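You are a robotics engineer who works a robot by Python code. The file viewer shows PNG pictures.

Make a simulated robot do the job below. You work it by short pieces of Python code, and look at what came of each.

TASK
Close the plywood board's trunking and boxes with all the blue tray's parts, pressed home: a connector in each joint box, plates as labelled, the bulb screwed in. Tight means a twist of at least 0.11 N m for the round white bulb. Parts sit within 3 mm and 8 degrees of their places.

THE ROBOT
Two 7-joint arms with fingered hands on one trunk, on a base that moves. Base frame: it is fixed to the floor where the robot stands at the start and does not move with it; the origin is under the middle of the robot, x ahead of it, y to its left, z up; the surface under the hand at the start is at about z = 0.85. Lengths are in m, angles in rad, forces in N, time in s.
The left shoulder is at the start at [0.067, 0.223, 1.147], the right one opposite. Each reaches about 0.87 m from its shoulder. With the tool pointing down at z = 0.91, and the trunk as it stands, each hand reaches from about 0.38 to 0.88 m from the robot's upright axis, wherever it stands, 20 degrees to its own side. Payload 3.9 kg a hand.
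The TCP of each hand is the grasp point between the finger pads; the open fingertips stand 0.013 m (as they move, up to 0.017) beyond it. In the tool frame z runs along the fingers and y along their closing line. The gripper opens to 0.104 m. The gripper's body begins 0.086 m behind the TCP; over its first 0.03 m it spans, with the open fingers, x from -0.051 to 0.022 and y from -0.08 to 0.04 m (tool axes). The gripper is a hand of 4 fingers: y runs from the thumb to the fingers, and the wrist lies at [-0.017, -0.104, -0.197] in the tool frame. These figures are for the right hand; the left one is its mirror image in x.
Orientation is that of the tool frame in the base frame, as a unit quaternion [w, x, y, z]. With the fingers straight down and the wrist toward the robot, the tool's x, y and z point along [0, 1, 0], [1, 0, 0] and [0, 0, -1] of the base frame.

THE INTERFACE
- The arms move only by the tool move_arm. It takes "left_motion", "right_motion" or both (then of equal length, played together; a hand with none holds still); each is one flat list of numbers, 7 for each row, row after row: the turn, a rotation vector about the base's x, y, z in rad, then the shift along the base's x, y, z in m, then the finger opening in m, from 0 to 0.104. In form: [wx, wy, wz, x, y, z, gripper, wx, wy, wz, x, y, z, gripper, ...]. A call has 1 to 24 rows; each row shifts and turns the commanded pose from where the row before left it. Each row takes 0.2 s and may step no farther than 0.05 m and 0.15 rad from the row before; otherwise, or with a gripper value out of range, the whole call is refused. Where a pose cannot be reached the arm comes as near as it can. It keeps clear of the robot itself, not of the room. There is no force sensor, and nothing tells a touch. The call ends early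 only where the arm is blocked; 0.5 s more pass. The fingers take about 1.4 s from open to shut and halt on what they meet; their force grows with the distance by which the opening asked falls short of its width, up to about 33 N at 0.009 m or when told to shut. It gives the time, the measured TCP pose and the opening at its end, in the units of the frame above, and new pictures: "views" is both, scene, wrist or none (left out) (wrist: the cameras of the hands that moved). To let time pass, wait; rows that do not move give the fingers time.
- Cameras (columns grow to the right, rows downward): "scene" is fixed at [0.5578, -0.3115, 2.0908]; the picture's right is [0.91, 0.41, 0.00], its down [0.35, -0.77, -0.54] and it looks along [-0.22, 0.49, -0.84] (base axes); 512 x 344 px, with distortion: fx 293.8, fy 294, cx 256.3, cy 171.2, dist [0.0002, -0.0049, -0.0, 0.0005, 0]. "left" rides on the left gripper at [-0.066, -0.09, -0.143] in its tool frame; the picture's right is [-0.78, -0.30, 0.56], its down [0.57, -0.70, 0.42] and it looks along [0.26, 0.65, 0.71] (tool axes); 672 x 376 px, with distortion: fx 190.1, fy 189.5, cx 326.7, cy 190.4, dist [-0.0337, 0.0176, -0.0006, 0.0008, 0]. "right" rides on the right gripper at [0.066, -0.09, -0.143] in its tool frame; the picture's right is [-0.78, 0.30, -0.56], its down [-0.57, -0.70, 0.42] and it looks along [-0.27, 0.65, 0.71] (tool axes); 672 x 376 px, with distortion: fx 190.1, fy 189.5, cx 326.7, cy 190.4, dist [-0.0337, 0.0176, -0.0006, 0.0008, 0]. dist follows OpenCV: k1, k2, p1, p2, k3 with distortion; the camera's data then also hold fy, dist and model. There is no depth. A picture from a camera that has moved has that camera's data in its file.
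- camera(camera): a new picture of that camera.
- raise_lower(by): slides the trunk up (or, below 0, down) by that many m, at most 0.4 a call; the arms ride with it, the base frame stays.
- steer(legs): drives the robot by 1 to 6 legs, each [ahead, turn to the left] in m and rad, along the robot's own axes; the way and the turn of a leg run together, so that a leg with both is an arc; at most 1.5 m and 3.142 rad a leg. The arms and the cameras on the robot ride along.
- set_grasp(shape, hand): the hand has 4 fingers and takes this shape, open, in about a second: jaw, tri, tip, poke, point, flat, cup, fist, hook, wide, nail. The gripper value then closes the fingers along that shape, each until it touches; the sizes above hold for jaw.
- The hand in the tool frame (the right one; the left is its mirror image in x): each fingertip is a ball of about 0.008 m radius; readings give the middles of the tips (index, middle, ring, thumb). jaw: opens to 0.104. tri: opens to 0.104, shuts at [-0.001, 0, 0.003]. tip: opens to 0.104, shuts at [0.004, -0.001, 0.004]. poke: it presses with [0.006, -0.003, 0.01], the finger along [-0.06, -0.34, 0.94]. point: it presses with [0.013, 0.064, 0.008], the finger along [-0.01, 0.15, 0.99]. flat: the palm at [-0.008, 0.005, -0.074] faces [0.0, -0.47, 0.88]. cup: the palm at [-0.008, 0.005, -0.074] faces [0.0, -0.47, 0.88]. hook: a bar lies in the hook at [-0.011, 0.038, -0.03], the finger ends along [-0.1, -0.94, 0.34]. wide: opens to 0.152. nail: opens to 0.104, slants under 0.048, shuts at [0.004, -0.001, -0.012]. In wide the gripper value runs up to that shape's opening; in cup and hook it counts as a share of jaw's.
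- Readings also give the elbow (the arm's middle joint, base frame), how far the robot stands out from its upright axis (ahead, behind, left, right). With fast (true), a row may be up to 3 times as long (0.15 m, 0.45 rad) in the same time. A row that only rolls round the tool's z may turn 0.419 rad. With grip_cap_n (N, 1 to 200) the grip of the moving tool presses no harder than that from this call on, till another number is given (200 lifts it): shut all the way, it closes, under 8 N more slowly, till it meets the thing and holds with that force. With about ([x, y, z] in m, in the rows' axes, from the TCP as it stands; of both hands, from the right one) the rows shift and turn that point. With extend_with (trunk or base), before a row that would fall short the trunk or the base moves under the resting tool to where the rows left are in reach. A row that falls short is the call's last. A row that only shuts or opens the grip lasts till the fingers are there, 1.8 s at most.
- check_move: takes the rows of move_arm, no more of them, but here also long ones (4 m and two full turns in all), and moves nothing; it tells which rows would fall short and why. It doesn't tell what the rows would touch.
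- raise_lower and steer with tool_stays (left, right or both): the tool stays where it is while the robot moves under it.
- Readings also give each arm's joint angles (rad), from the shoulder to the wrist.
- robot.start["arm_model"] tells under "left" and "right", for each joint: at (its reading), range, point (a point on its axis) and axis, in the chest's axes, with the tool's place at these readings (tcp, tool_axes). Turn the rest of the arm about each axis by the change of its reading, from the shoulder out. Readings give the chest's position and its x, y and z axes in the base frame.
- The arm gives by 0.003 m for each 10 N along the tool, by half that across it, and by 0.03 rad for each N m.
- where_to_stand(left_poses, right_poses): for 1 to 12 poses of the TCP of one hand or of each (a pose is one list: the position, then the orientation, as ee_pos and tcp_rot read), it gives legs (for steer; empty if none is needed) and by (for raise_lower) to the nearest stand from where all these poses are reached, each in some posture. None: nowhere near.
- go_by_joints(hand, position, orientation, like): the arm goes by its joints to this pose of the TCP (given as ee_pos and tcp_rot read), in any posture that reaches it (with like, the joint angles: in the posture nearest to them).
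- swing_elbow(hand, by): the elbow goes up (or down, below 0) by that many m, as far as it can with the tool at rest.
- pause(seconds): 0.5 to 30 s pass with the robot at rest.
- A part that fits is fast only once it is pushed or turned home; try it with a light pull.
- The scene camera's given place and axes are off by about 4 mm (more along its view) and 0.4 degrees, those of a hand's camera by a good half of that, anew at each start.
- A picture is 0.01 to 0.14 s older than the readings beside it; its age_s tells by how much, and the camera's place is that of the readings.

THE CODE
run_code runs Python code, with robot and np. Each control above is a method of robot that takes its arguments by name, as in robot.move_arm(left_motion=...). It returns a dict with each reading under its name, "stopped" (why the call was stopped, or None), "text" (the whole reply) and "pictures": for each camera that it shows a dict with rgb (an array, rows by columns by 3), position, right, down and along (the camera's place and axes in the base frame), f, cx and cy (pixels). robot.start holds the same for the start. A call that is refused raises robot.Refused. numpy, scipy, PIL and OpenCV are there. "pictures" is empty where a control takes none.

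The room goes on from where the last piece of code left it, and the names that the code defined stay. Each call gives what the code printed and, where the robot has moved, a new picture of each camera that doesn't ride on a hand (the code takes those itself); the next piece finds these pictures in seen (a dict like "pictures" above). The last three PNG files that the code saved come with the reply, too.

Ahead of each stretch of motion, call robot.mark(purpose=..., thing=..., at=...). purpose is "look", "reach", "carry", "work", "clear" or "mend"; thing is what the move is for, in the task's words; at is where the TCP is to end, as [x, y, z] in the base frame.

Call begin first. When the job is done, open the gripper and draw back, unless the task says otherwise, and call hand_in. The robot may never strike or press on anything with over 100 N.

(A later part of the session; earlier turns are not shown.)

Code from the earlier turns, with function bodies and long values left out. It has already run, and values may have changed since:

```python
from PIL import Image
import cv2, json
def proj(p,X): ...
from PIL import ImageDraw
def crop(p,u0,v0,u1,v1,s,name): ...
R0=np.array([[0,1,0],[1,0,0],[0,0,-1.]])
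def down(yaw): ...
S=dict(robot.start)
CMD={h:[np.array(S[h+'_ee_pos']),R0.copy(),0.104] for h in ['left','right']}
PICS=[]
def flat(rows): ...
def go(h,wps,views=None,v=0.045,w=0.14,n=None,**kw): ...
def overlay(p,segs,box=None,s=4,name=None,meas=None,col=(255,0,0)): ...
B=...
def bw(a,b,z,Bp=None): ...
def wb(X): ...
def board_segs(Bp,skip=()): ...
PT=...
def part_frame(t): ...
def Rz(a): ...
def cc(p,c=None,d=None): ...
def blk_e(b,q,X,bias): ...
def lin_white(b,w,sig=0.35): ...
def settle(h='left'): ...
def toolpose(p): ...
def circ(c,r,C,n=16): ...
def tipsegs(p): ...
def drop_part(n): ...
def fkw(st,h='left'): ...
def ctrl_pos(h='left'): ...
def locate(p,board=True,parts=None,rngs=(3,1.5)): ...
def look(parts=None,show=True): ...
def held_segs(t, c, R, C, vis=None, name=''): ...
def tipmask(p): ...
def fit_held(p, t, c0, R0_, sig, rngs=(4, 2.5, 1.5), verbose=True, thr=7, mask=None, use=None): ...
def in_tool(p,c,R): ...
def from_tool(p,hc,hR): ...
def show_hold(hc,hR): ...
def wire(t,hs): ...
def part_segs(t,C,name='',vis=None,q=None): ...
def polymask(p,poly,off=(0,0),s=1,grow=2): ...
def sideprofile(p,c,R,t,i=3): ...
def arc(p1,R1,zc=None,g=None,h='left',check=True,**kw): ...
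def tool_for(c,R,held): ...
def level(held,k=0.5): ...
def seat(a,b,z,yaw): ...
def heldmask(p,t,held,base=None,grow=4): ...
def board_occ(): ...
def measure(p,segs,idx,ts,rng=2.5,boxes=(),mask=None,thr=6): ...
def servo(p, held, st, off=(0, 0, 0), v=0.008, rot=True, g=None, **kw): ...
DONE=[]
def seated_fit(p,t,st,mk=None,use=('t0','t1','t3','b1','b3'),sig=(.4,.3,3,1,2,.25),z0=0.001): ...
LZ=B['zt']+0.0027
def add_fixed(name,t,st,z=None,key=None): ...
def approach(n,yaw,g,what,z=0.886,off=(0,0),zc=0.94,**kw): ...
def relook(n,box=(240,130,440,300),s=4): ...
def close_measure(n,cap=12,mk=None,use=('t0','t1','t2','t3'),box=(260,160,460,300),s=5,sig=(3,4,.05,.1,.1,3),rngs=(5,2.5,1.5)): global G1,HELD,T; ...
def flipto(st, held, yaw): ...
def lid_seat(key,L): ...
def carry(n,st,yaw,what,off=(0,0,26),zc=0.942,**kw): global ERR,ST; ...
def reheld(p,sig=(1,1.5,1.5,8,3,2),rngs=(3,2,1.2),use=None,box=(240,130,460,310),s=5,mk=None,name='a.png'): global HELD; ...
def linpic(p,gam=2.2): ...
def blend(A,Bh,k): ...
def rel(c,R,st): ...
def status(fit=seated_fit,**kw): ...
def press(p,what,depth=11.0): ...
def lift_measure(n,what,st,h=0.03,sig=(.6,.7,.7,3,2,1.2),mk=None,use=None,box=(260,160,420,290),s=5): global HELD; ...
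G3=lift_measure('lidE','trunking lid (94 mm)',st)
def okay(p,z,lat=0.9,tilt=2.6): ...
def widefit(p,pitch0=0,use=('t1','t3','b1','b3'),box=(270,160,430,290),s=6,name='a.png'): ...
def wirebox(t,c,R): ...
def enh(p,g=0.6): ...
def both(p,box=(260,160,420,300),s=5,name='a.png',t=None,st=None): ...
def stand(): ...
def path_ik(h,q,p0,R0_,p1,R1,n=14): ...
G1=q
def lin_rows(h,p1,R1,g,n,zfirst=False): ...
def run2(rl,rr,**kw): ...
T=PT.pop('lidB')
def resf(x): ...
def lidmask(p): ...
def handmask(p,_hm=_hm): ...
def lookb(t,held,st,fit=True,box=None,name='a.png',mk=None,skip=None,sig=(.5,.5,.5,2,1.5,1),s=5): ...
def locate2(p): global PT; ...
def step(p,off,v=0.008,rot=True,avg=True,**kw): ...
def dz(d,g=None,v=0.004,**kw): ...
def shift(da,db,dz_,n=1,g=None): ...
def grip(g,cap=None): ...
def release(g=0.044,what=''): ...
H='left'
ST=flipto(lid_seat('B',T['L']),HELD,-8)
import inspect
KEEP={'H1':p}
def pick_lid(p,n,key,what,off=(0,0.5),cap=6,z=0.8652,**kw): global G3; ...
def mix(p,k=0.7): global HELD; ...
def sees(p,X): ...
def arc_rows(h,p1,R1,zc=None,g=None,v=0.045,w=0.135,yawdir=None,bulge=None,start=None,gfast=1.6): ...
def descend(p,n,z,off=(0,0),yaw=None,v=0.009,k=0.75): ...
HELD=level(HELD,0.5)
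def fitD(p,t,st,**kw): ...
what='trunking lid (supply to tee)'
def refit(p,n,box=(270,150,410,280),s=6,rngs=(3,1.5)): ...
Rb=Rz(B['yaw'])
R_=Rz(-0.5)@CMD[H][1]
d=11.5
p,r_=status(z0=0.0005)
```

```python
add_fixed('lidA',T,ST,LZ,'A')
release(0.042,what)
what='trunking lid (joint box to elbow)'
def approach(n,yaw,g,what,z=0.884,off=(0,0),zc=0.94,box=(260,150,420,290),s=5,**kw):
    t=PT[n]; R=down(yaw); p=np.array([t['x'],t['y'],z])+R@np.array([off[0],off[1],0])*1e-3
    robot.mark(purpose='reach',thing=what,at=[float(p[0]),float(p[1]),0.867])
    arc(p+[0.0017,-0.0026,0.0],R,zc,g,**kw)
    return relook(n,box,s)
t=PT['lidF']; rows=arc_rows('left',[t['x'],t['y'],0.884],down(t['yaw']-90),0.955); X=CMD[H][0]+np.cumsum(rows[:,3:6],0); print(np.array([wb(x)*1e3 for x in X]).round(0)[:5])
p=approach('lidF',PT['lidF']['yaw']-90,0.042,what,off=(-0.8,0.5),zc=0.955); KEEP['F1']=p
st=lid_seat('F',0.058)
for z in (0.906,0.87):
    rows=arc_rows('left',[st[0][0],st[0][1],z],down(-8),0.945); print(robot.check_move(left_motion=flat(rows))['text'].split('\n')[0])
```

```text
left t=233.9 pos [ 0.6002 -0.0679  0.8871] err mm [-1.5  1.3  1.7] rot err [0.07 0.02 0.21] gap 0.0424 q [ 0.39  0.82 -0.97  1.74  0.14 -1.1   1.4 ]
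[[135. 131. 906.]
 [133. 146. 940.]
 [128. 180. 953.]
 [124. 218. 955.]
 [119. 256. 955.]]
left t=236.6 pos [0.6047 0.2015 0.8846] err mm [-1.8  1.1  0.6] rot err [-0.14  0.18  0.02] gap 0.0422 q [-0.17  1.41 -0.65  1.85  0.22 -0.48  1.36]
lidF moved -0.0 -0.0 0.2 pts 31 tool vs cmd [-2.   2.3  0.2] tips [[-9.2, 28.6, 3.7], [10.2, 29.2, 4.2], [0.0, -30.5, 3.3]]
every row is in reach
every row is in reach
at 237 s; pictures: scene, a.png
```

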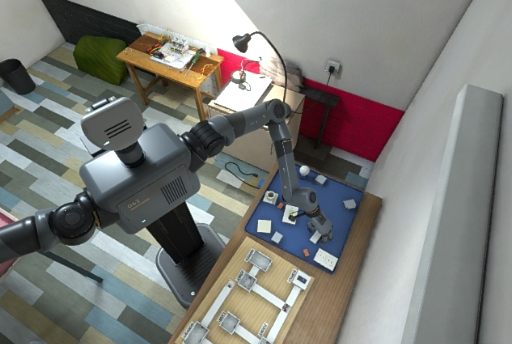

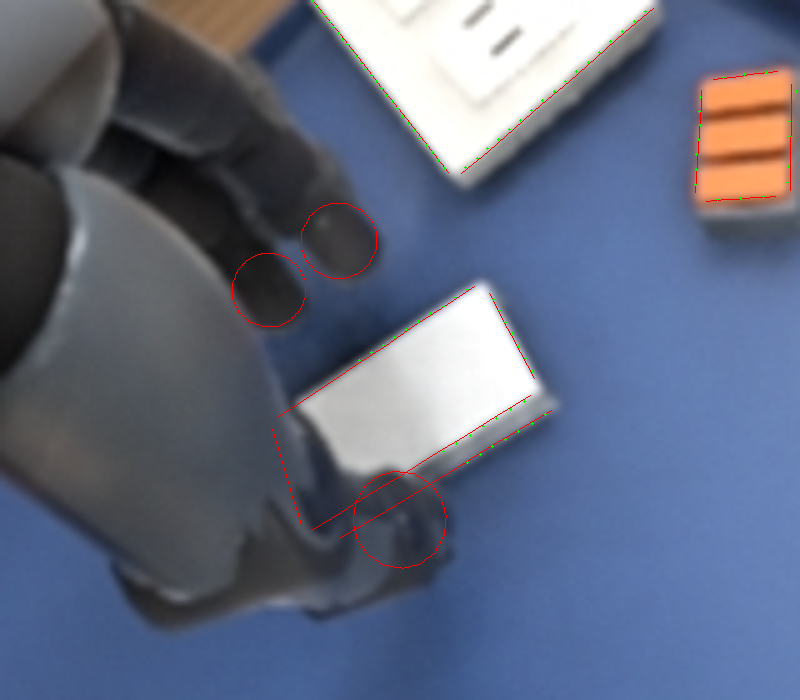

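```python
print(pick_lid(p,'lidF','F',what,off=(-0.8,0.5)))
print(path_ik('left',np.array(S['left_joint angles']),CMD[H][0],CMD[H][1],[st[0][0],st[0][1],0.88],down(-8)))
```

```text
left t=237.4 pos [0.6055 0.2019 0.8668] err mm [-1.   1.2  1.6] rot err [-0.23  0.11  0.11] gap 0.0427 q [-0.15  1.35 -0.67  1.79  0.2  -0.47  1.34]
at [0.6058 0.2032 0.8667]
left t=238.1 pos [0.6041 0.202  0.8663] err mm [-2.4  1.3  1.1] rot err [-0.14  0.18  0.11] gap 0.0316 q [-0.15  1.35 -0.67  1.8   0.2  -0.47  1.34]
gap 0.0173 tool z 0.8673 vs cmd [-2.8  2.3  2.1] tips [[-8.4, 15.7, 4.9], [11.4, 16.2, 4.4], [1.0, -24.6, 3.4]]
held dx [ 0.2   4.44 -0.   -0.   -0.   -2.89] sd [0.21 0.25 0.05 0.1  0.1  0.59] {'t1': (10, -0.0), 't2': (15, -0.03), 't3': (10, -0.04)}
in tool [ 1.23 -3.9   6.4 ] rot [ 0.15 -0.22 -3.  ]
left t=239.7 pos [0.6033 0.2037 0.8954] err mm [-3.2  3.   0.2] rot err [-0.14  0.18  0.11] gap 0.0214 q [-0.19  1.45 -0.62  1.88  0.24 -0.48  1.37]
held dx [ -0.17   1.41   0.   -19.23   1.8   -0.68] sd [0.3  0.33 0.57 1.13 1.58 0.63] {'t1': (11, 0.61), 'b1': (14, -0.29), 't2': (13, 0.04), 't3': (8, 0.31)}
in tool [ 1.13 -5.31  6.41] rot [ -2.15 -19.4   -3.68]
gap 0.0214
True
(array([ 0.88095927,  0.04606775, -1.18644808,  0.88110572,  0.19437757,
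       -1.16942208,  1.55625953]), np.float64(0.0), np.float64(0.45), array([0.35, 0.02, 1.16]))
at 240 s; pictures: scene, a.png, b.png
```

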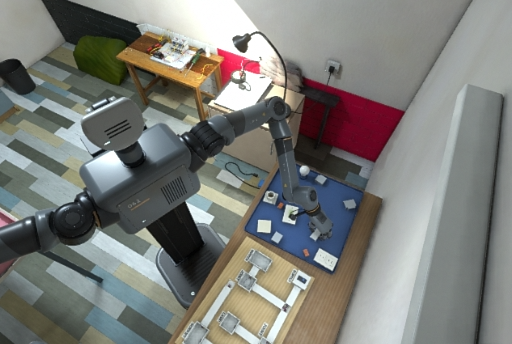

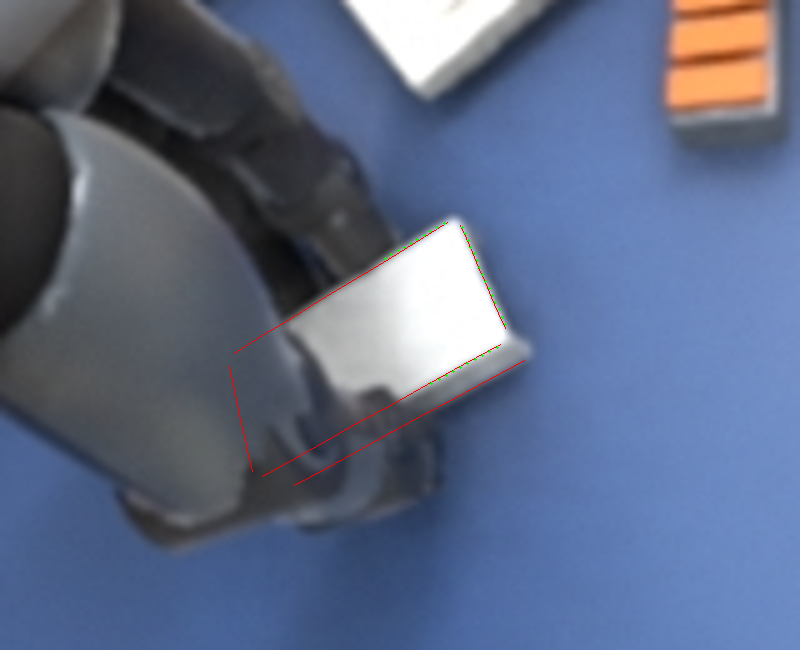

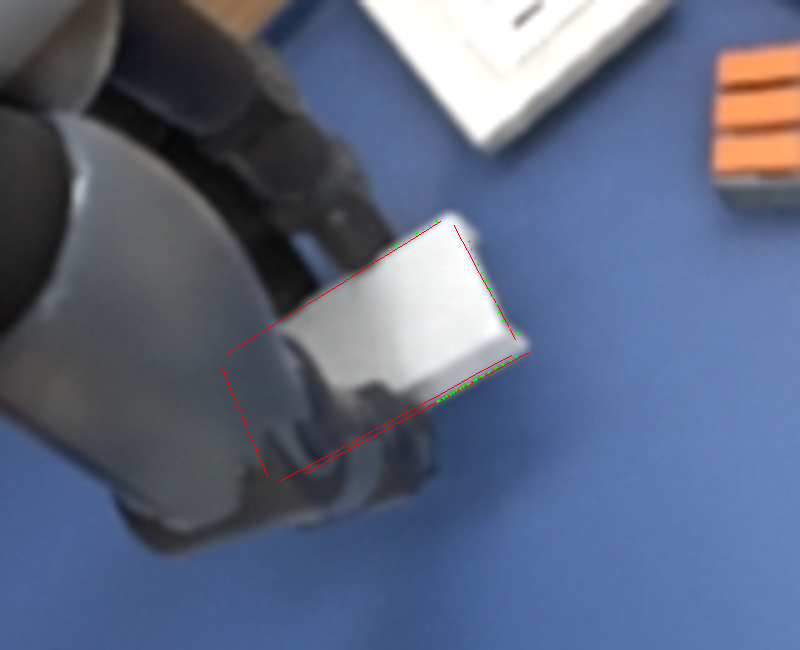

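```python
p=G3; HELD=(np.array([0.0012,-0.0028,0.0064]),R0.T@Rz(87.5) if False else None)
c,R=fit_held(G1,T,*part_frame(T),(3,4,.05,.1,.1,3),rngs=(5,2.5,1.5),mask=lidmask(G1),use=('t0','t1','t2','t3')); HELD=in_tool(G1,c,R); HELD=(HELD[0]+[0,0.001,0],HELD[1])
c,R=fit_held(p,dict(T,ch='gray'),*from_tool(p,*HELD),(.6,.9,.7,2,1.5,1.5),rngs=(1.8,1.2),mask=lidmask(p),thr=5); HELD=in_tool(p,c,R); show_hold(*HELD)
overlay(cc(p),p['hsegs']+tipsegs(p),(290,180,390,270),9,'a.png',p['hmeas']); print(np.round(p['tips']*1e3,1).tolist())
```

```text
held dx [ 0.2   4.44 -0.   -0.   -0.   -2.89] sd [0.21 0.25 0.05 0.1  0.1  0.59] {'t1': (10, -0.0), 't2': (15, -0.03), 't3': (10, -0.04)}
held dx [-0.17 -0.35  0.15  1.44  0.71 -0.26] sd [0.28 0.37 0.6  0.92 1.1  0.59] {'t1': (11, -0.04), 'b1': (13, 0.11), 't2': (15, -0.05), 't3': (9, 0.05)}
in tool [ 1.03 -2.55  6.25] rot [-0.52  1.23 -3.26]
[[-7.9, 15.7, 4.4], [10.7, 18.3, 3.8], [29.5, -6.9, -62.4], [0.8, -22.9, 3.4]]
at 240 s; pictures: a.png
```

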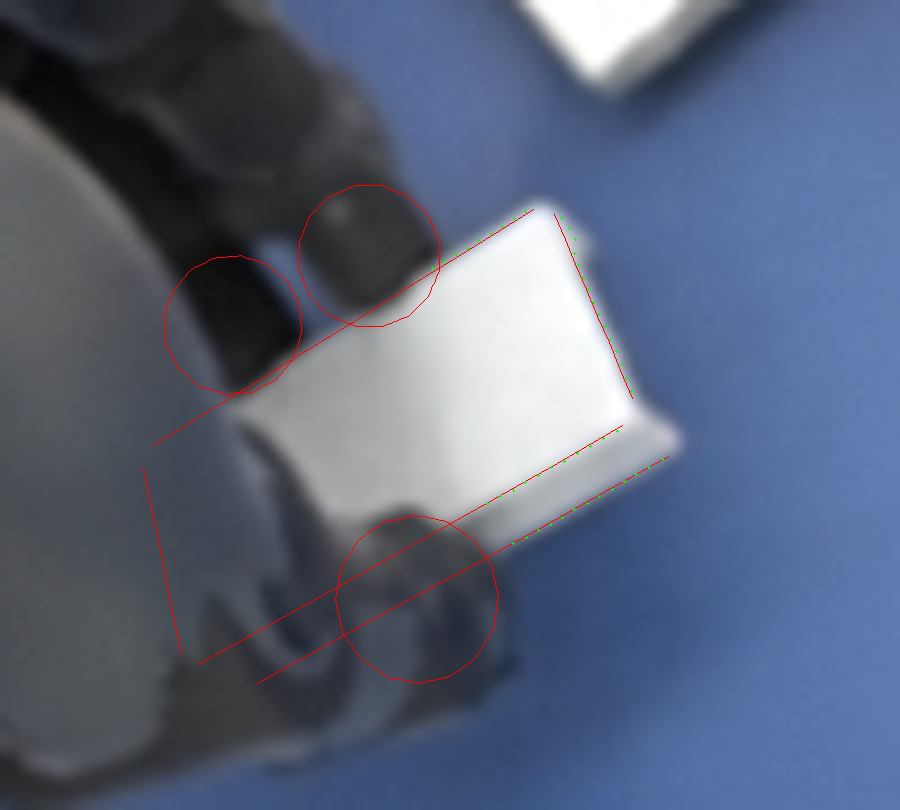

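```python
carry('lidF',lid_seat('F',T['L']),-8,what,off=(1.5,-6.5,23),zc=0.955)
bx=(270,160,420,300)
p=lookb(T,HELD,ST,box=bx,s=6,sig=(.6,.8,.8,2,1.5,1.5))
overlay(cc(p),board_segs(B,tuple(DONE))+tipsegs(p)+p['hsegs'],(220,110,480,350),4,'b.png'); KEEP['F4']=p
```

```text
left t=243.4 pos [ 0.5608 -0.3341  0.9056] err mm [-3.3  2.4 -1.2] rot err [-0.18  0.22 -0.25] gap 0.0219 q [ 0.91  0.04 -1.16  0.92  0.19 -1.26  1.58]
tool vs cmd [-2.4  2.3 -0.6] [ 0.03  0.01 -0.07] n [62, 66, 70, 72, 35] d [ 0.04 -0.03 -0.02  0.89 -2.32  0.03] gap 0.0219
pred [-1.15 -4.52 22.88] [ 0.03  0.02 -0.07]
held dx [ 0.93  0.47  0.1   0.14 -1.11  1.95] sd [0.28 0.4  0.64 0.95 1.13 0.61] {'t1': (10, -0.09), 'b1': (12, 0.08), 't2': (15, -0.11), 't3': (8, -0.09)}
seen [-1.63 -3.59 22.98] [1.14 0.15 1.88]
at 243 s; pictures: scene, a.png, b.png
```

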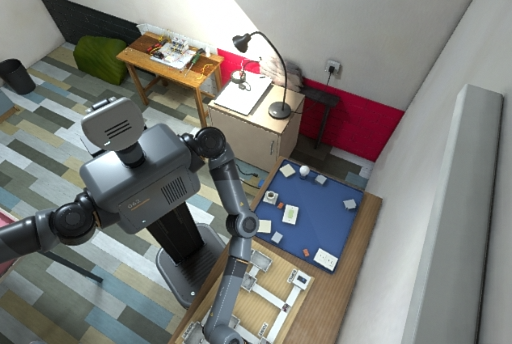

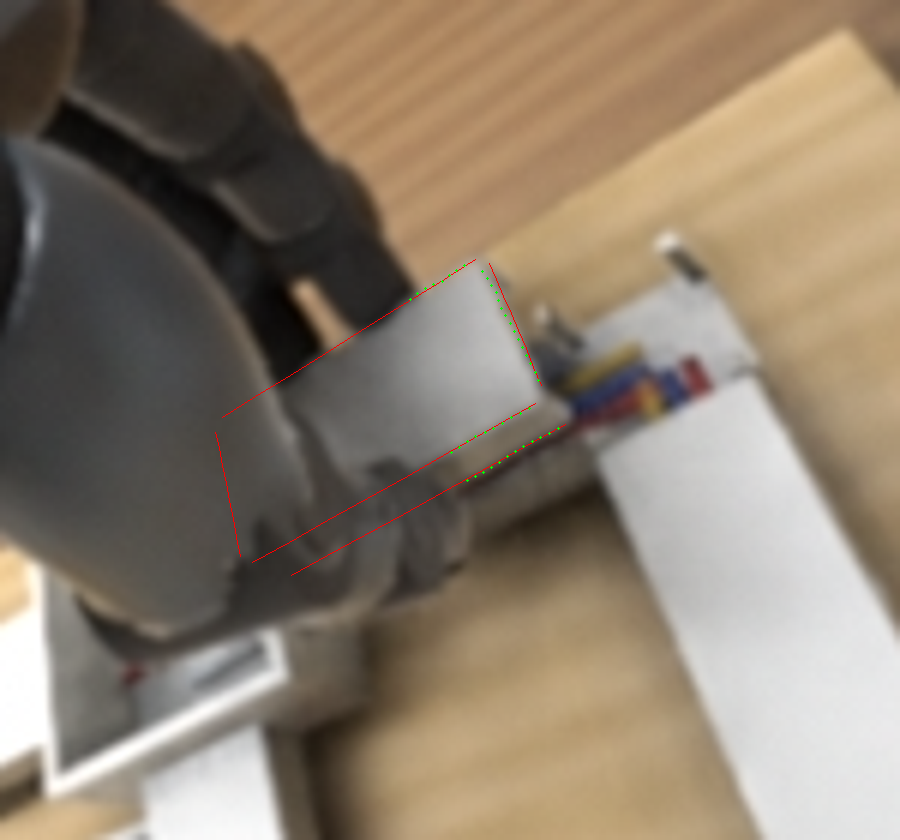

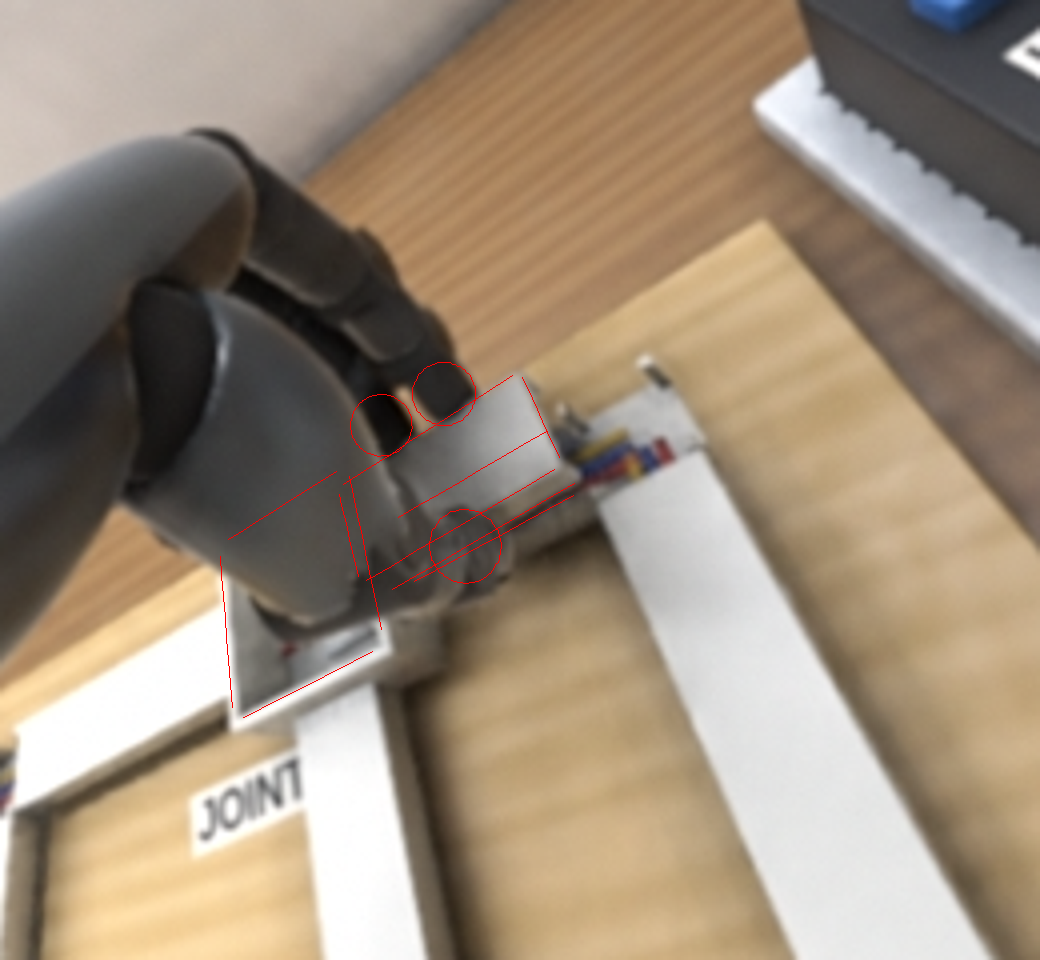

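```python
crop(p,0,0,672,376,2,'c.png')
mix(p,0.8)
step(p,(-0.3,-0.8,12.6),avg=False)
p=lookb(T,HELD,ST,box=bx,s=6,sig=(.6,.8,.8,2,1.5,1.5))
```

```text
left t=244.3 pos [ 0.5644 -0.3309  0.8957] err mm [-1.2  2.8 -0.7] rot err [-0.04  0.25  0.  ] gap 0.0219 q [ 0.89  0.06 -1.17  0.92  0.18 -1.22  1.58]
tool vs cmd [-1.1  2.5  0.2] [-0.07  0.14  0.13] n [14, 53, 71, 71, 73, 16] d [ 0.04 -0.05 -0.03 -0.3  -1.64  0.01] gap 0.0219
pred [ 0.86 -0.52 13.38] [-0.12  0.12  0.21]
held dx [ 0.37 -0.21  0.01 -0.6  -1.72  0.45] sd [0.26 0.4  0.64 0.96 1.13 0.59] {'t1': (10, -0.05), 'b1': (12, -0.1), 't2': (15, -0.04), 't3': (8, -0.1)}
seen [ 1.07 -0.15 13.39] [ 1.59 -0.48  0.65]
at 244 s; pictures: scene, c.png, a.png
```

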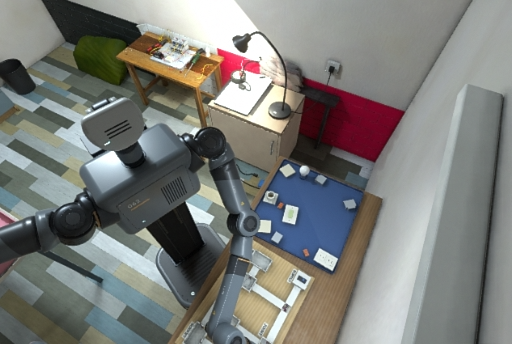

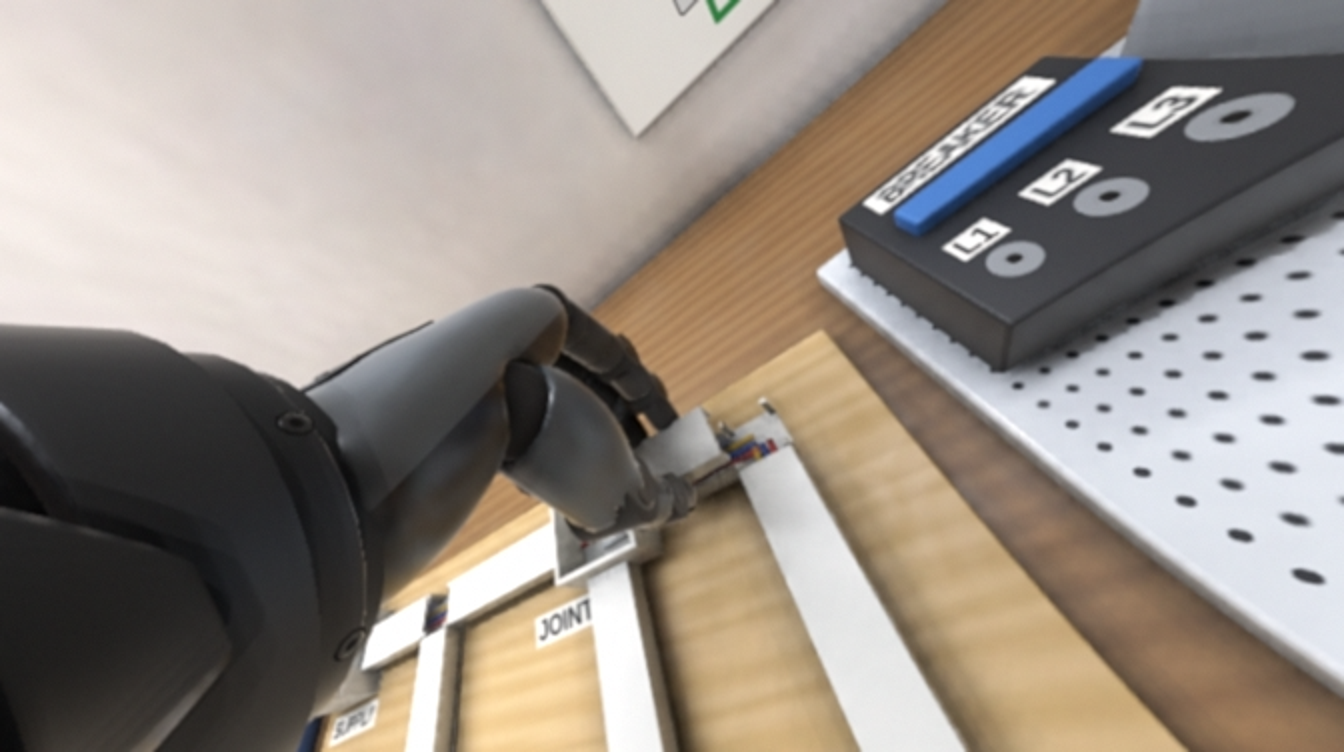

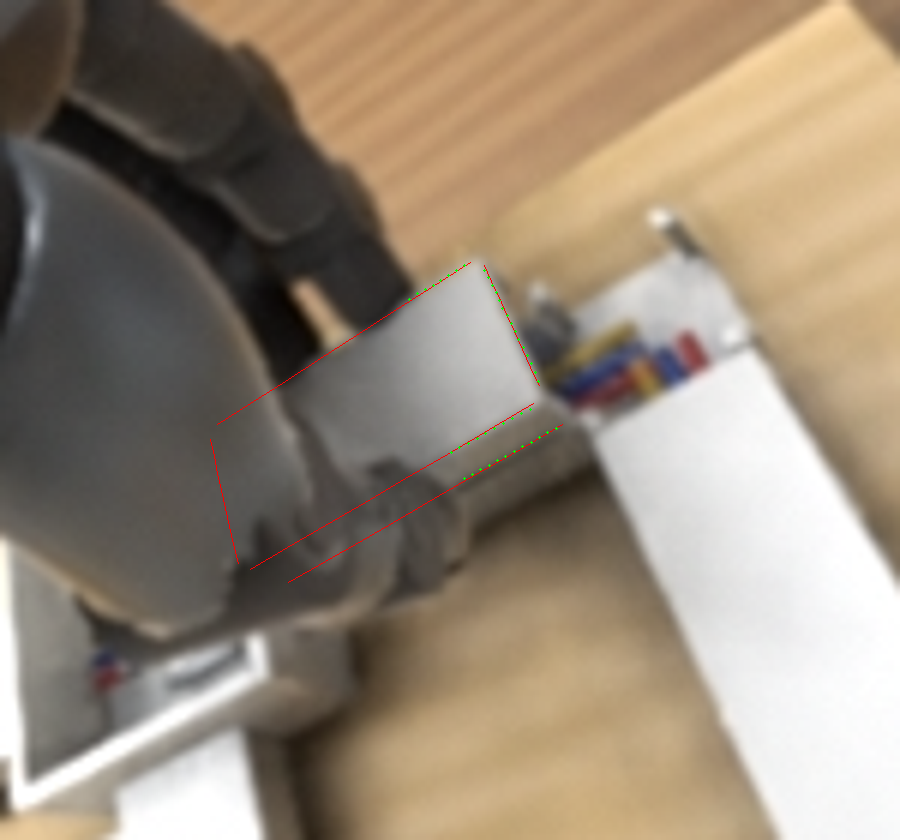

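```python
mix(p,0.4)
shift(-0.7,0.4,-2.4)
p=lookb(T,HELD,ST,box=bx,s=6,sig=(.6,.8,.8,2,1,1))
d_,a_=rel(*p['seen'],ST); d0,_=rel(*from_tool(p,*HELD),ST); m_=(d_+d0)/2
if abs(m_[0])<0.65 and m_[1]>-0.6:
    go(H,[(CMD[H][0]+Rz(B['yaw'])@np.array([-m_[0]*0.8,-m_[1]*0.7,-(d0[2]-2.6)])*1e-3,None,None)],v=0.003)
    p=lookb(T,HELD,ST,box=bx,s=6,sig=(.6,.8,1.5,3,2,1.5))
print(np.round(p['tips']*1e3,1).tolist())
```

```text
left t=244.8 pos [ 0.5633 -0.3303  0.8937] err mm [-1.7  2.9 -0.3] rot err [-0.04  0.25  0.  ] gap 0.0219 q [ 0.89  0.05 -1.17  0.91  0.18 -1.21  1.58]
tool vs cmd [-0.6  1.4  0.1] [0.03 0.06 0.07] n [15, 52, 70, 70, 100, 14] d [ 0.01 -0.01 -0.04  0.31 -2.18  0.28] gap 0.0219
pred [ 0.98 -0.97 10.92] [ 0.67 -0.19  0.32]
held dx [ 0.23 -0.26 -0.19 -0.57 -0.82  0.15] sd [0.25 0.4  0.64 0.97 0.87 0.54] {'t1': (10, -0.05), 'b1': (10, -0.19), 't2': (15, -0.04), 't3': (7, -0.16)}
seen [ 1.24 -0.74 10.74] [ 1.49 -0.76  0.47]
[[-7.9, 15.7, 4.4], [10.7, 17.5, 2.5], [30.8, -4.5, -64.4], [0.8, -22.9, 3.4]]
at 245 s; pictures: scene, a.png
```

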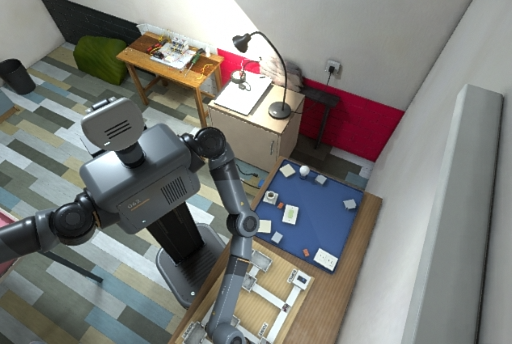

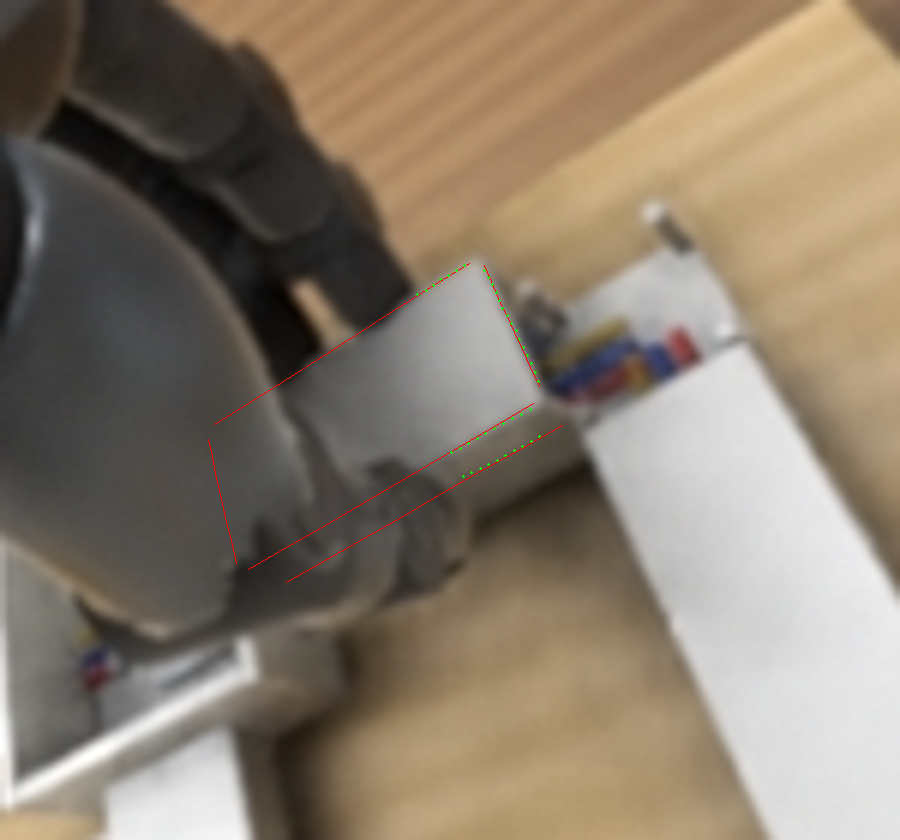

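```python
shift(-0.9,1.0,0.0)
p=lookb(T,HELD,ST,box=bx,s=6,sig=(.6,.8,.8,2,1,1))
d_,a_=rel(*p['seen'],ST); d0,_=rel(*from_tool(p,*HELD),ST); m_=(d_+d0)/2
if abs(m_[0])<0.65 and m_[1]>-0.6:
    go(H,[(CMD[H][0]+Rz(B['yaw'])@np.array([-m_[0]*0.8+0.2,-m_[1]*0.7-0.2,-(d0[2]-2.6)])*1e-3,None,None)],v=0.003)
    p=lookb(T,HELD,ST,box=bx,s=6,sig=(.6,.8,1.5,3,2,1.5))
print(np.round(p['tips']*1e3,1).tolist())
```

```text
left t=245.3 pos [ 0.5632 -0.3289  0.8945] err mm [-1.1  3.2  0.5] rot err [-0.04  0.25  0.  ] gap 0.0219 q [ 0.88  0.06 -1.17  0.93  0.18 -1.22  1.58]
tool vs cmd [-0.6  1.9 -0. ] [0.04 0.13 0.15] n [12, 53, 71, 71, 98, 15] d [ 0.04 -0.01 -0.04  0.16 -1.73  1.26] gap 0.0219
pred [-0.04  0.55 10.82] [ 0.68 -0.12  0.4 ]
held dx [-0.01  0.02 -0.05 -0.45 -0.15  0.15] sd [0.25 0.4  0.64 0.96 0.86 0.52] {'t1': (10, -0.05), 'b1': (12, -0.0), 't2': (15, 0.04), 't3': (7, -0.05)}
seen [-0.06  0.54 10.76] [ 0.83 -0.57  0.55]
left t=246.4 pos [ 0.5626 -0.3288  0.8869] err mm [-1.8  3.9  1.1] rot err [-0.04  0.25  0.  ] gap 0.022 q [ 0.88  0.04 -1.18  0.89  0.17 -1.19  1.59]
tool vs cmd [-0.8  2.4  0.2] [0.11 0.06 0.16] n [15, 53, 68, 68, 98, 6] d [ 0.03 -0.02 -0.05  0.   -0.89  0.38] gap 0.022
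pred [-0.03  0.42  2.83] [ 0.75 -0.17  0.41]
held dx [-0.2   0.97  0.65  0.59 -0.19  0.7 ] sd [0.29 0.5  0.92 1.04 1.37 0.62] {'t1': (10, -0.23), 'b1': (11, 0.63), 't2': (15, 0.04), 't3': (8, 0.21)}
seen [-1.    0.2   3.47] [0.94 0.41 1.11]
[[-7.9, 15.7, 4.4], [10.7, 17.5, 2.5], [30.8, -4.5, -64.4], [0.8, -22.9, 3.4]]
at 246 s; pictures: scene, a.png
```

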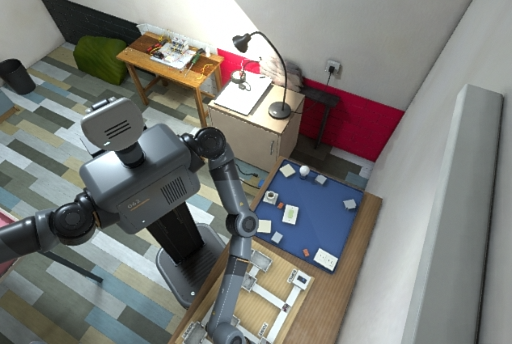

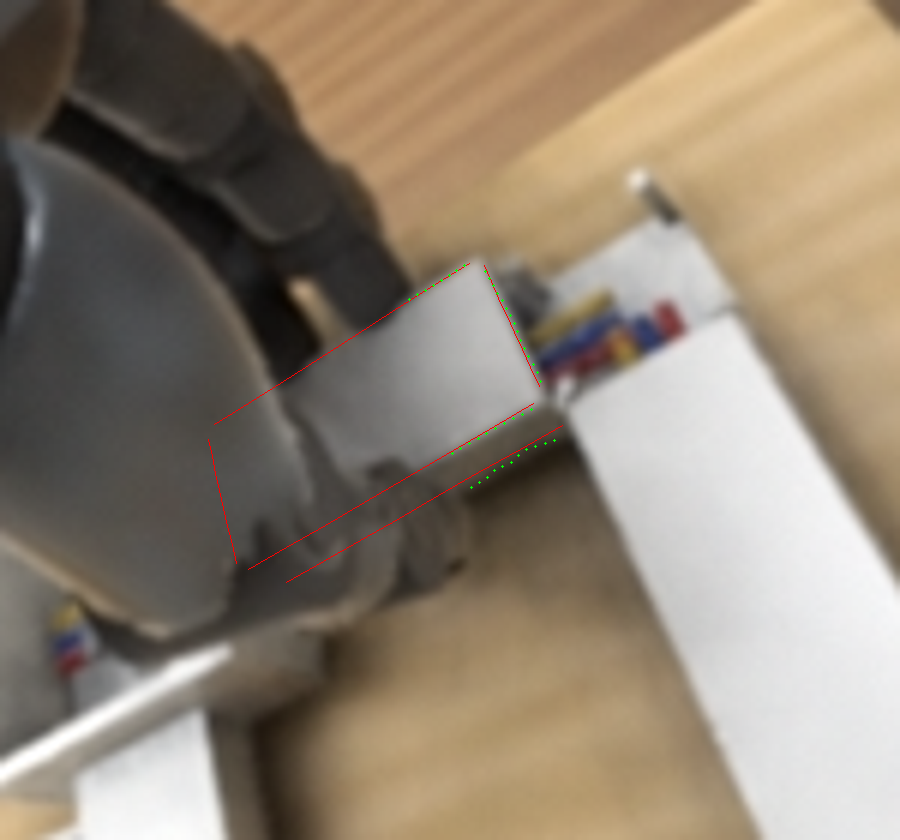

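```python
robot.mark(purpose='work',thing=what,at=[float(x) for x in tool_for(*ST,HELD)[0]])
d=11.5
go(H,[(CMD[H][0]+Rz(B['yaw'])@np.array([-0.5,0.8,-2.7-d])*1e-3,None,None)],v=0.003,grip_cap_n=16)
p,r_=status(fit=fitD,z0=0.0005)
overlay(cc(p),p['hsegs'],bx,6,'b.png',p['hmeas'])
if r_[0][2]<1.0:
    go(H,[(CMD[H][0]+Rz(B['yaw'])@np.array([0.5,-0.8,d+2.6])*1e-3,None,None)],v=0.004); p,r_=status(fit=fitD,z0=0.0005)
overlay(cc(p),p['hsegs'],bx,6,'a.png',p['hmeas'])
```

```text
left t=247.6 pos [ 0.5639 -0.3297  0.881 ] err mm [-0.1  2.2  9.4] rot err [-0.22 -0.06 -0.16] gap 0.02 q [ 0.88  0.03 -1.18  0.86  0.16 -1.17  1.6 ]
tool vs cmd [-0.7  0.8  9.7] [-0.28 -0.23  0.04] n [17, 40, 66, 68, 88] d [ 0.05 -0.01  0.01  0.5  -1.36  1.84] gap 0.02
pred [-0.23 -0.34 -1.94] [ 0.41 -0.52  0.29]
seatfit [-0.01  0.   -0.53] [-0.    0.19 -0.01]
left t=248.6 pos [ 0.5629 -0.3294  0.8845] err mm [-1.5  3.3 -1.2] rot err [-0.04  0.25  0.  ] gap 0.0191 q [ 0.88  0.04 -1.18  0.89  0.17 -1.19  1.59]
tool vs cmd [-0.9  2.2 -2.6] [0.13 0.16 0.13] n [17, 51, 68, 68, 95] d [ 0.03  0.   -0.05  0.66 -0.96  1.53] gap 0.0191
pred [-0.13  0.29 -0.05] [ 0.76 -0.08  0.37]
seatfit [-0.01  0.   -0.74] [-0.03  0.17 -0.01]
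at 249 s; pictures: scene, b.png, a.png
```

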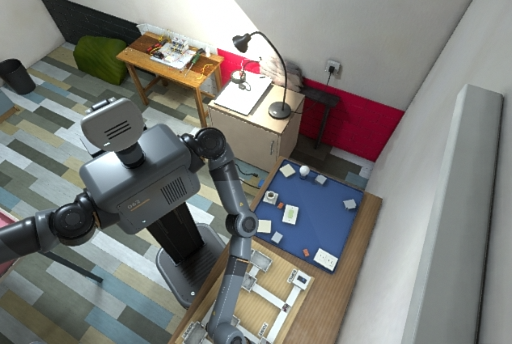

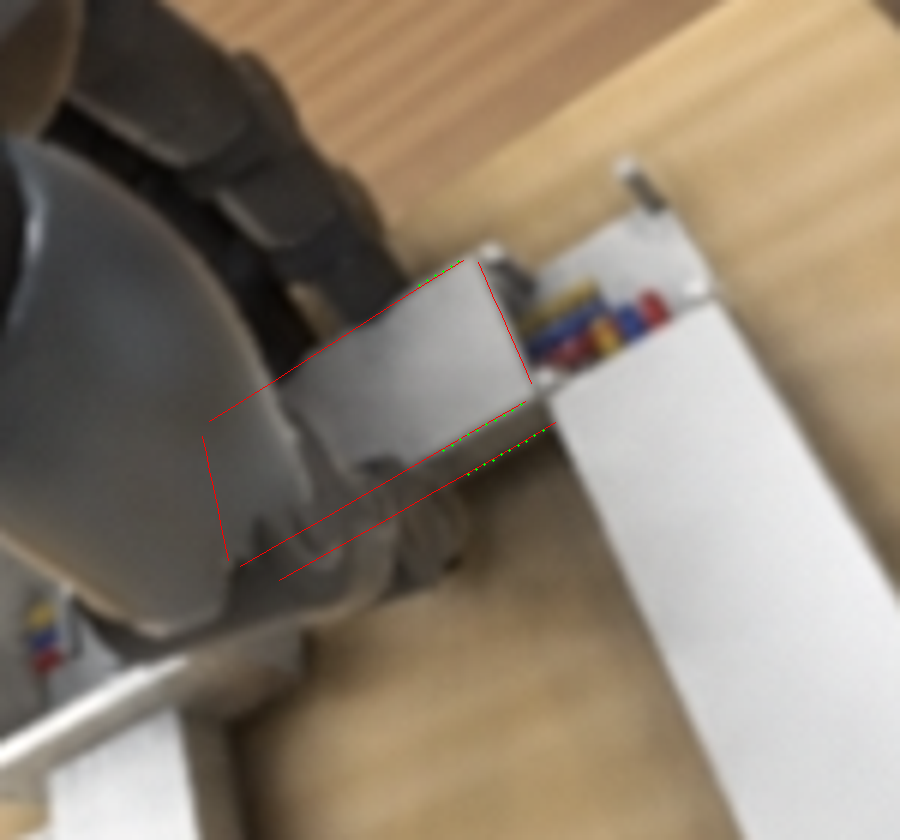

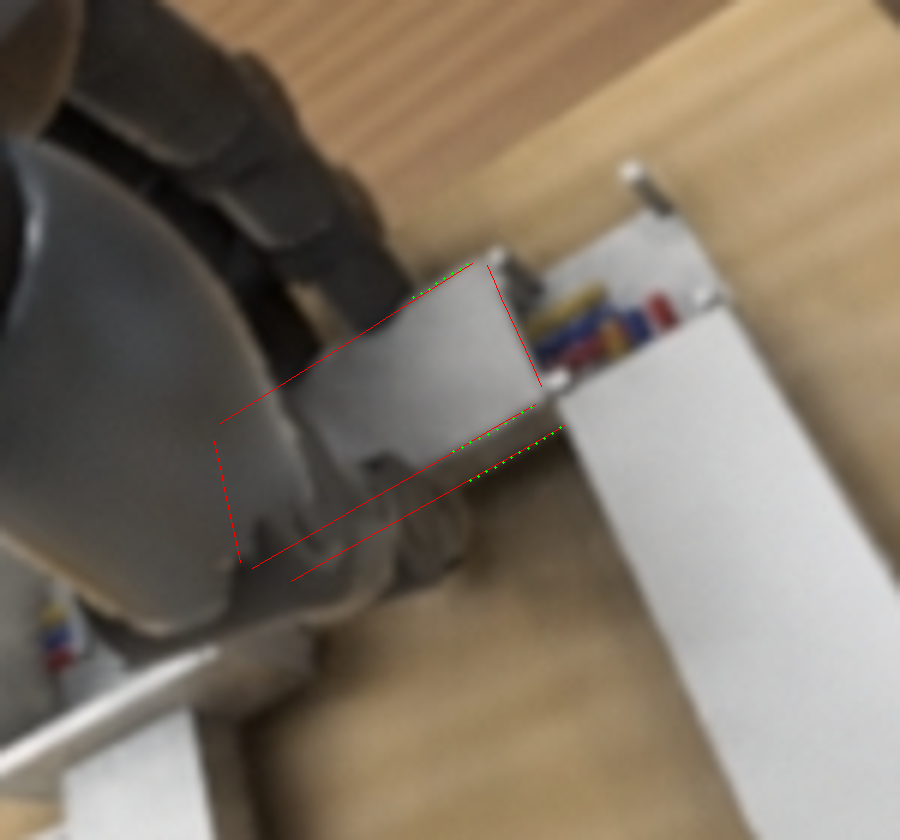

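```python
add_fixed('lidF',T,ST,LZ,'F')
R_=[q for q in PICS if q['cam']=='right']
print([(q['id'],round(q['t'],1)) for q in R_])
sel=R_[-16:]
I=Image.new('RGB',(336*4,188*4))
for k,q in enumerate(sel):
    im=Image.fromarray(np.asarray(q['rgb']).astype(np.uint8)).resize((336,188)); ImageDraw.Draw(im).text((3,3),str(q['id']),fill=(255,0,0)); I.paste(im,((k%4)*336,(k//4)*188))
I.save('a.png')
def orthob(p,z,a0,b0,r=0.034,res=0.0001,grid=0.005):
    aa=np.arange(r,-r,-res); A_,B_=np.meshgrid(aa,aa,indexing='ij')
    X=np.array([bw(a0,b0,z)])[0]+A_[...,None]*Rz(B['yaw'])[:,0]+B_[...,None]*Rz(B['yaw'])[:,1]
    uv=proj(cc(p),X).astype(np.float32); I=Image.fromarray(cv2.remap(np.asarray(p['rgb']).astype(np.uint8),uv[...,0],uv[...,1],cv2.INTER_CUBIC))
    D=ImageDraw.Draw(I,'RGBA')
    for g in np.arange(-np.floor(r/grid)*grid,r,grid):
        k=(r-g)/res; D.line([(0,k),(I.width,k)],fill=(255,255,0,60)); D.line([(k,0),(k,I.height)],fill=(255,255,0,60)); D.text((2,k),'%d'%round(g*1e3),fill=(255,0,0)); D.text((k+2,2),'%d'%round(g*1e3),fill=(255,0,0))
    return I
def side(ims,name,cols=None):
    cols=cols or len(ims); w=max(i.width for i in ims);h=max(i.height for i in ims)
    I=Image.new('RGB',(w*cols,h*((len(ims)+cols-1)//cols)))
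    for k,im in enumerate(ims): I.paste(im,((k%cols)*w,(k//cols)*h))
    I.save(name)
side([orthob(KEEP['D4'],0.864,B['a2'],B['bt']),orthob(PICS[KEEP['D4']['id']+3],0.864,B['a2'],B['bt'])],'b.png')
print(wb(cc(KEEP['D4'])['position']),B['a2'],B['bt'])
```

```text
[(2, 0.0), (3, 1.3), (4, 3.0), (73, 107.9), (75, 109.4), (77, 111.2), (79, 113.7), (80, 118.5), (81, 121.5), (82, 123.4), (83, 126.0), (84, 126.9), (85, 128.2), (86, 130.0), (87, 130.6), (88, 131.2), (89, 133.1), (90, 134.3), (91, 135.3), (93, 139.8), (95, 141.4), (97, 142.5), (99, 147.0)]
[-0.1430168   0.06337845  1.04723137] -0.04688721804902138 0.08130498179344828
at 249 s; pictures: a.png, b.png
```

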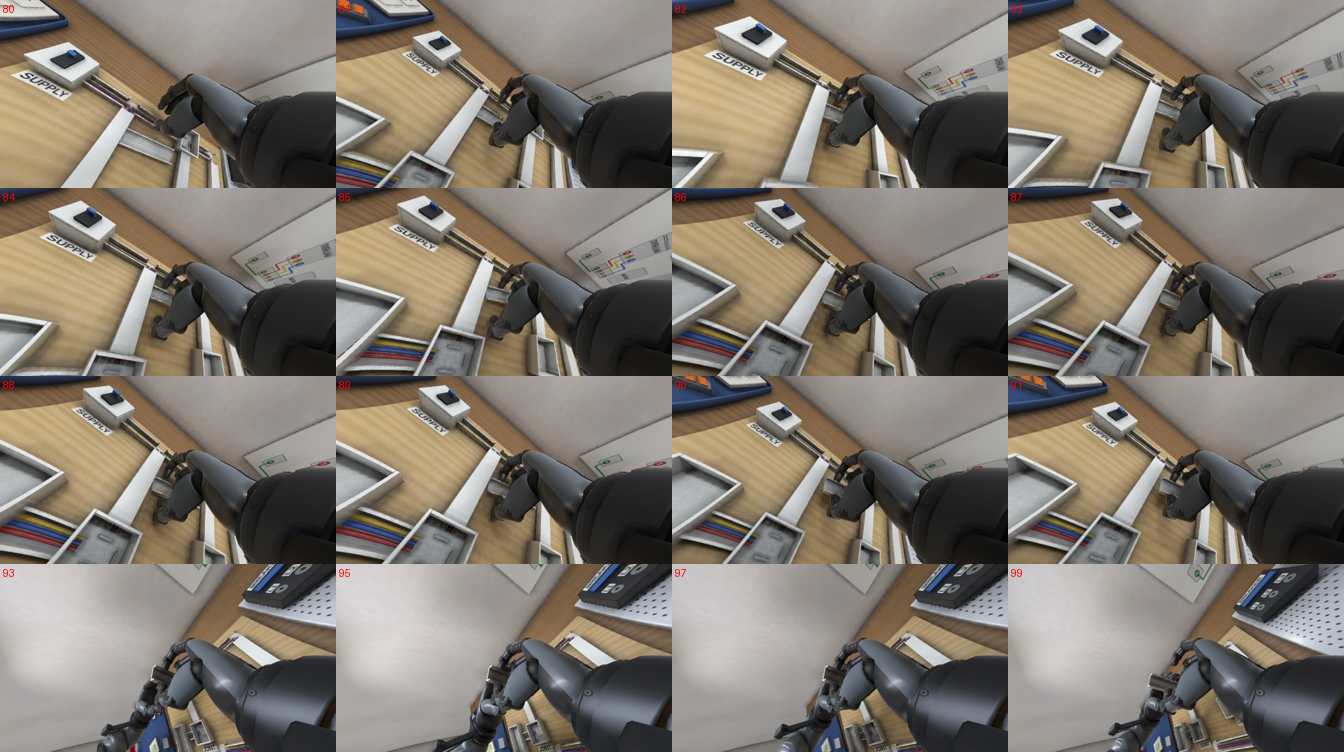

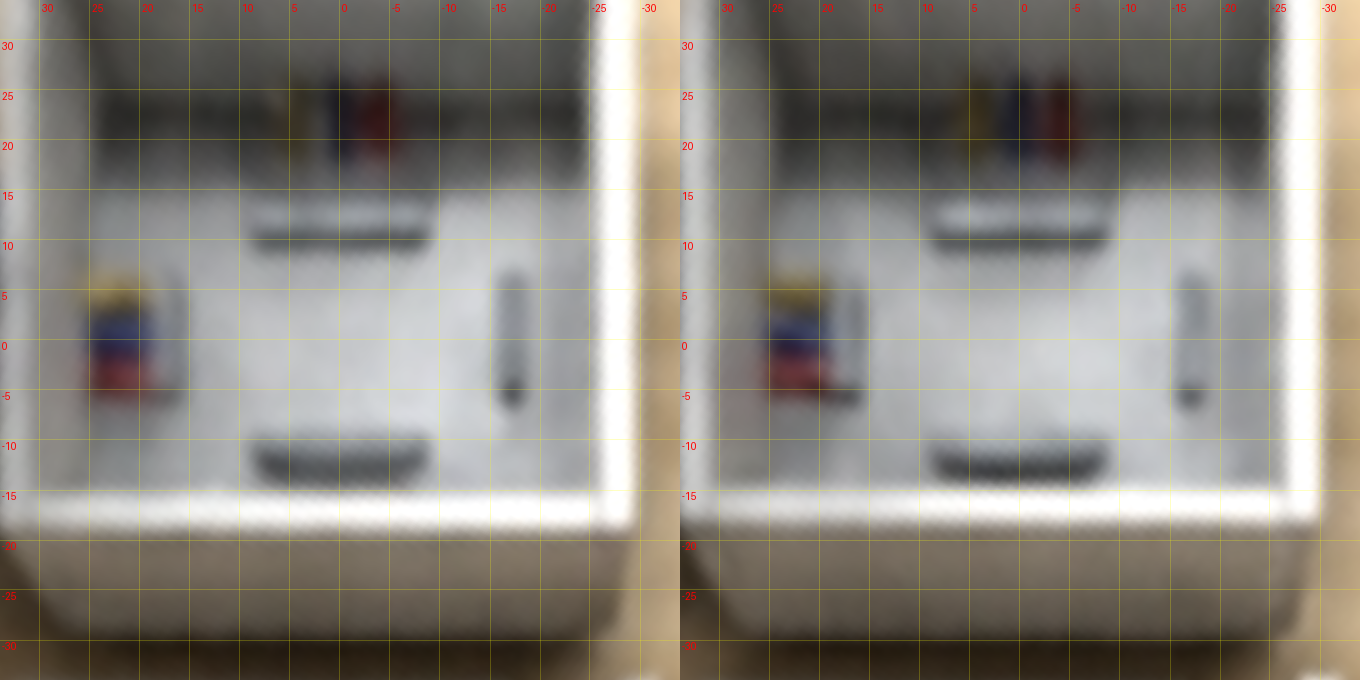

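```python
t=PT['con2']; print(t, PT['con1'])
def near_pics(X,n=6,cam=None,minid=0):
    out=[]
    for q in PICS:
        if q['cam']=='scene' or 'd' not in q or q['id']<minid: continue
        uv,ok=sees(q,X)
        if ok and not handmask(q)[int(uv[1]),int(uv[0])]: out.append((round(float(np.linalg.norm(q['position']-X)),3),q['id'],q['cam'],uv.round().tolist(),(q['position']-X).round(3).tolist()))
    return sorted(out)[:n]
for o in near_pics(np.array([t['x'],t['y'],0.86]),14): print(o)
def zoom(q,X,r=24,s=14,segs=None,meas=None):
    uv=proj(cc(q),np.array(X)); u,v=int(uv[0]),int(uv[1]); box=(u-r,v-r,u+r,v+r)
    return overlay(cc(q),segs or [],box,s,None,meas)
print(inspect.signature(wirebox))
side([zoom(KEEP[k],[t['x'],t['y'],0.858]) for k in ('F1','F3')],'a.png')
```

```text
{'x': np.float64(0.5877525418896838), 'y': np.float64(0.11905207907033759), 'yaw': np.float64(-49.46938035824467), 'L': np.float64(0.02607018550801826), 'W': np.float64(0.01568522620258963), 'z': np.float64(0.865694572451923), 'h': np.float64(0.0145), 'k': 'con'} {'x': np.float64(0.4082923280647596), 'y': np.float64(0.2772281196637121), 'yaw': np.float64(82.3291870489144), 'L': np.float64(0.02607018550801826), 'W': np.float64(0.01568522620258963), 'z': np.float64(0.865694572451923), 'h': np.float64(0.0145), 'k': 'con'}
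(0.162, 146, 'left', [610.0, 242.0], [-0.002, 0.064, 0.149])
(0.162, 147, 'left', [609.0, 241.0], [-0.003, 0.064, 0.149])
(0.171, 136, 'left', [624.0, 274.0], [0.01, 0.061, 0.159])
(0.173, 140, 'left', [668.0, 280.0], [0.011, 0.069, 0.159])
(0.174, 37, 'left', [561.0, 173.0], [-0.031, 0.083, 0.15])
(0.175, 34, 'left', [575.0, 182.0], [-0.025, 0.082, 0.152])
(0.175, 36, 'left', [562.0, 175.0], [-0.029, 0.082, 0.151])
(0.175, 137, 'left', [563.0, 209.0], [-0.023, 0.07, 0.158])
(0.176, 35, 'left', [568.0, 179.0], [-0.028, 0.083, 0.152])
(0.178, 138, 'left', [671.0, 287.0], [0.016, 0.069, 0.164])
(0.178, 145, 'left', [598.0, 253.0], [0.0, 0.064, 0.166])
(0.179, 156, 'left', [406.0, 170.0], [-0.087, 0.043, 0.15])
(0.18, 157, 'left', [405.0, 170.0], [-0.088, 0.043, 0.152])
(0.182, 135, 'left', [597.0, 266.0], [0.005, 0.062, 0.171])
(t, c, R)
at 249 s; pictures: a.png
```

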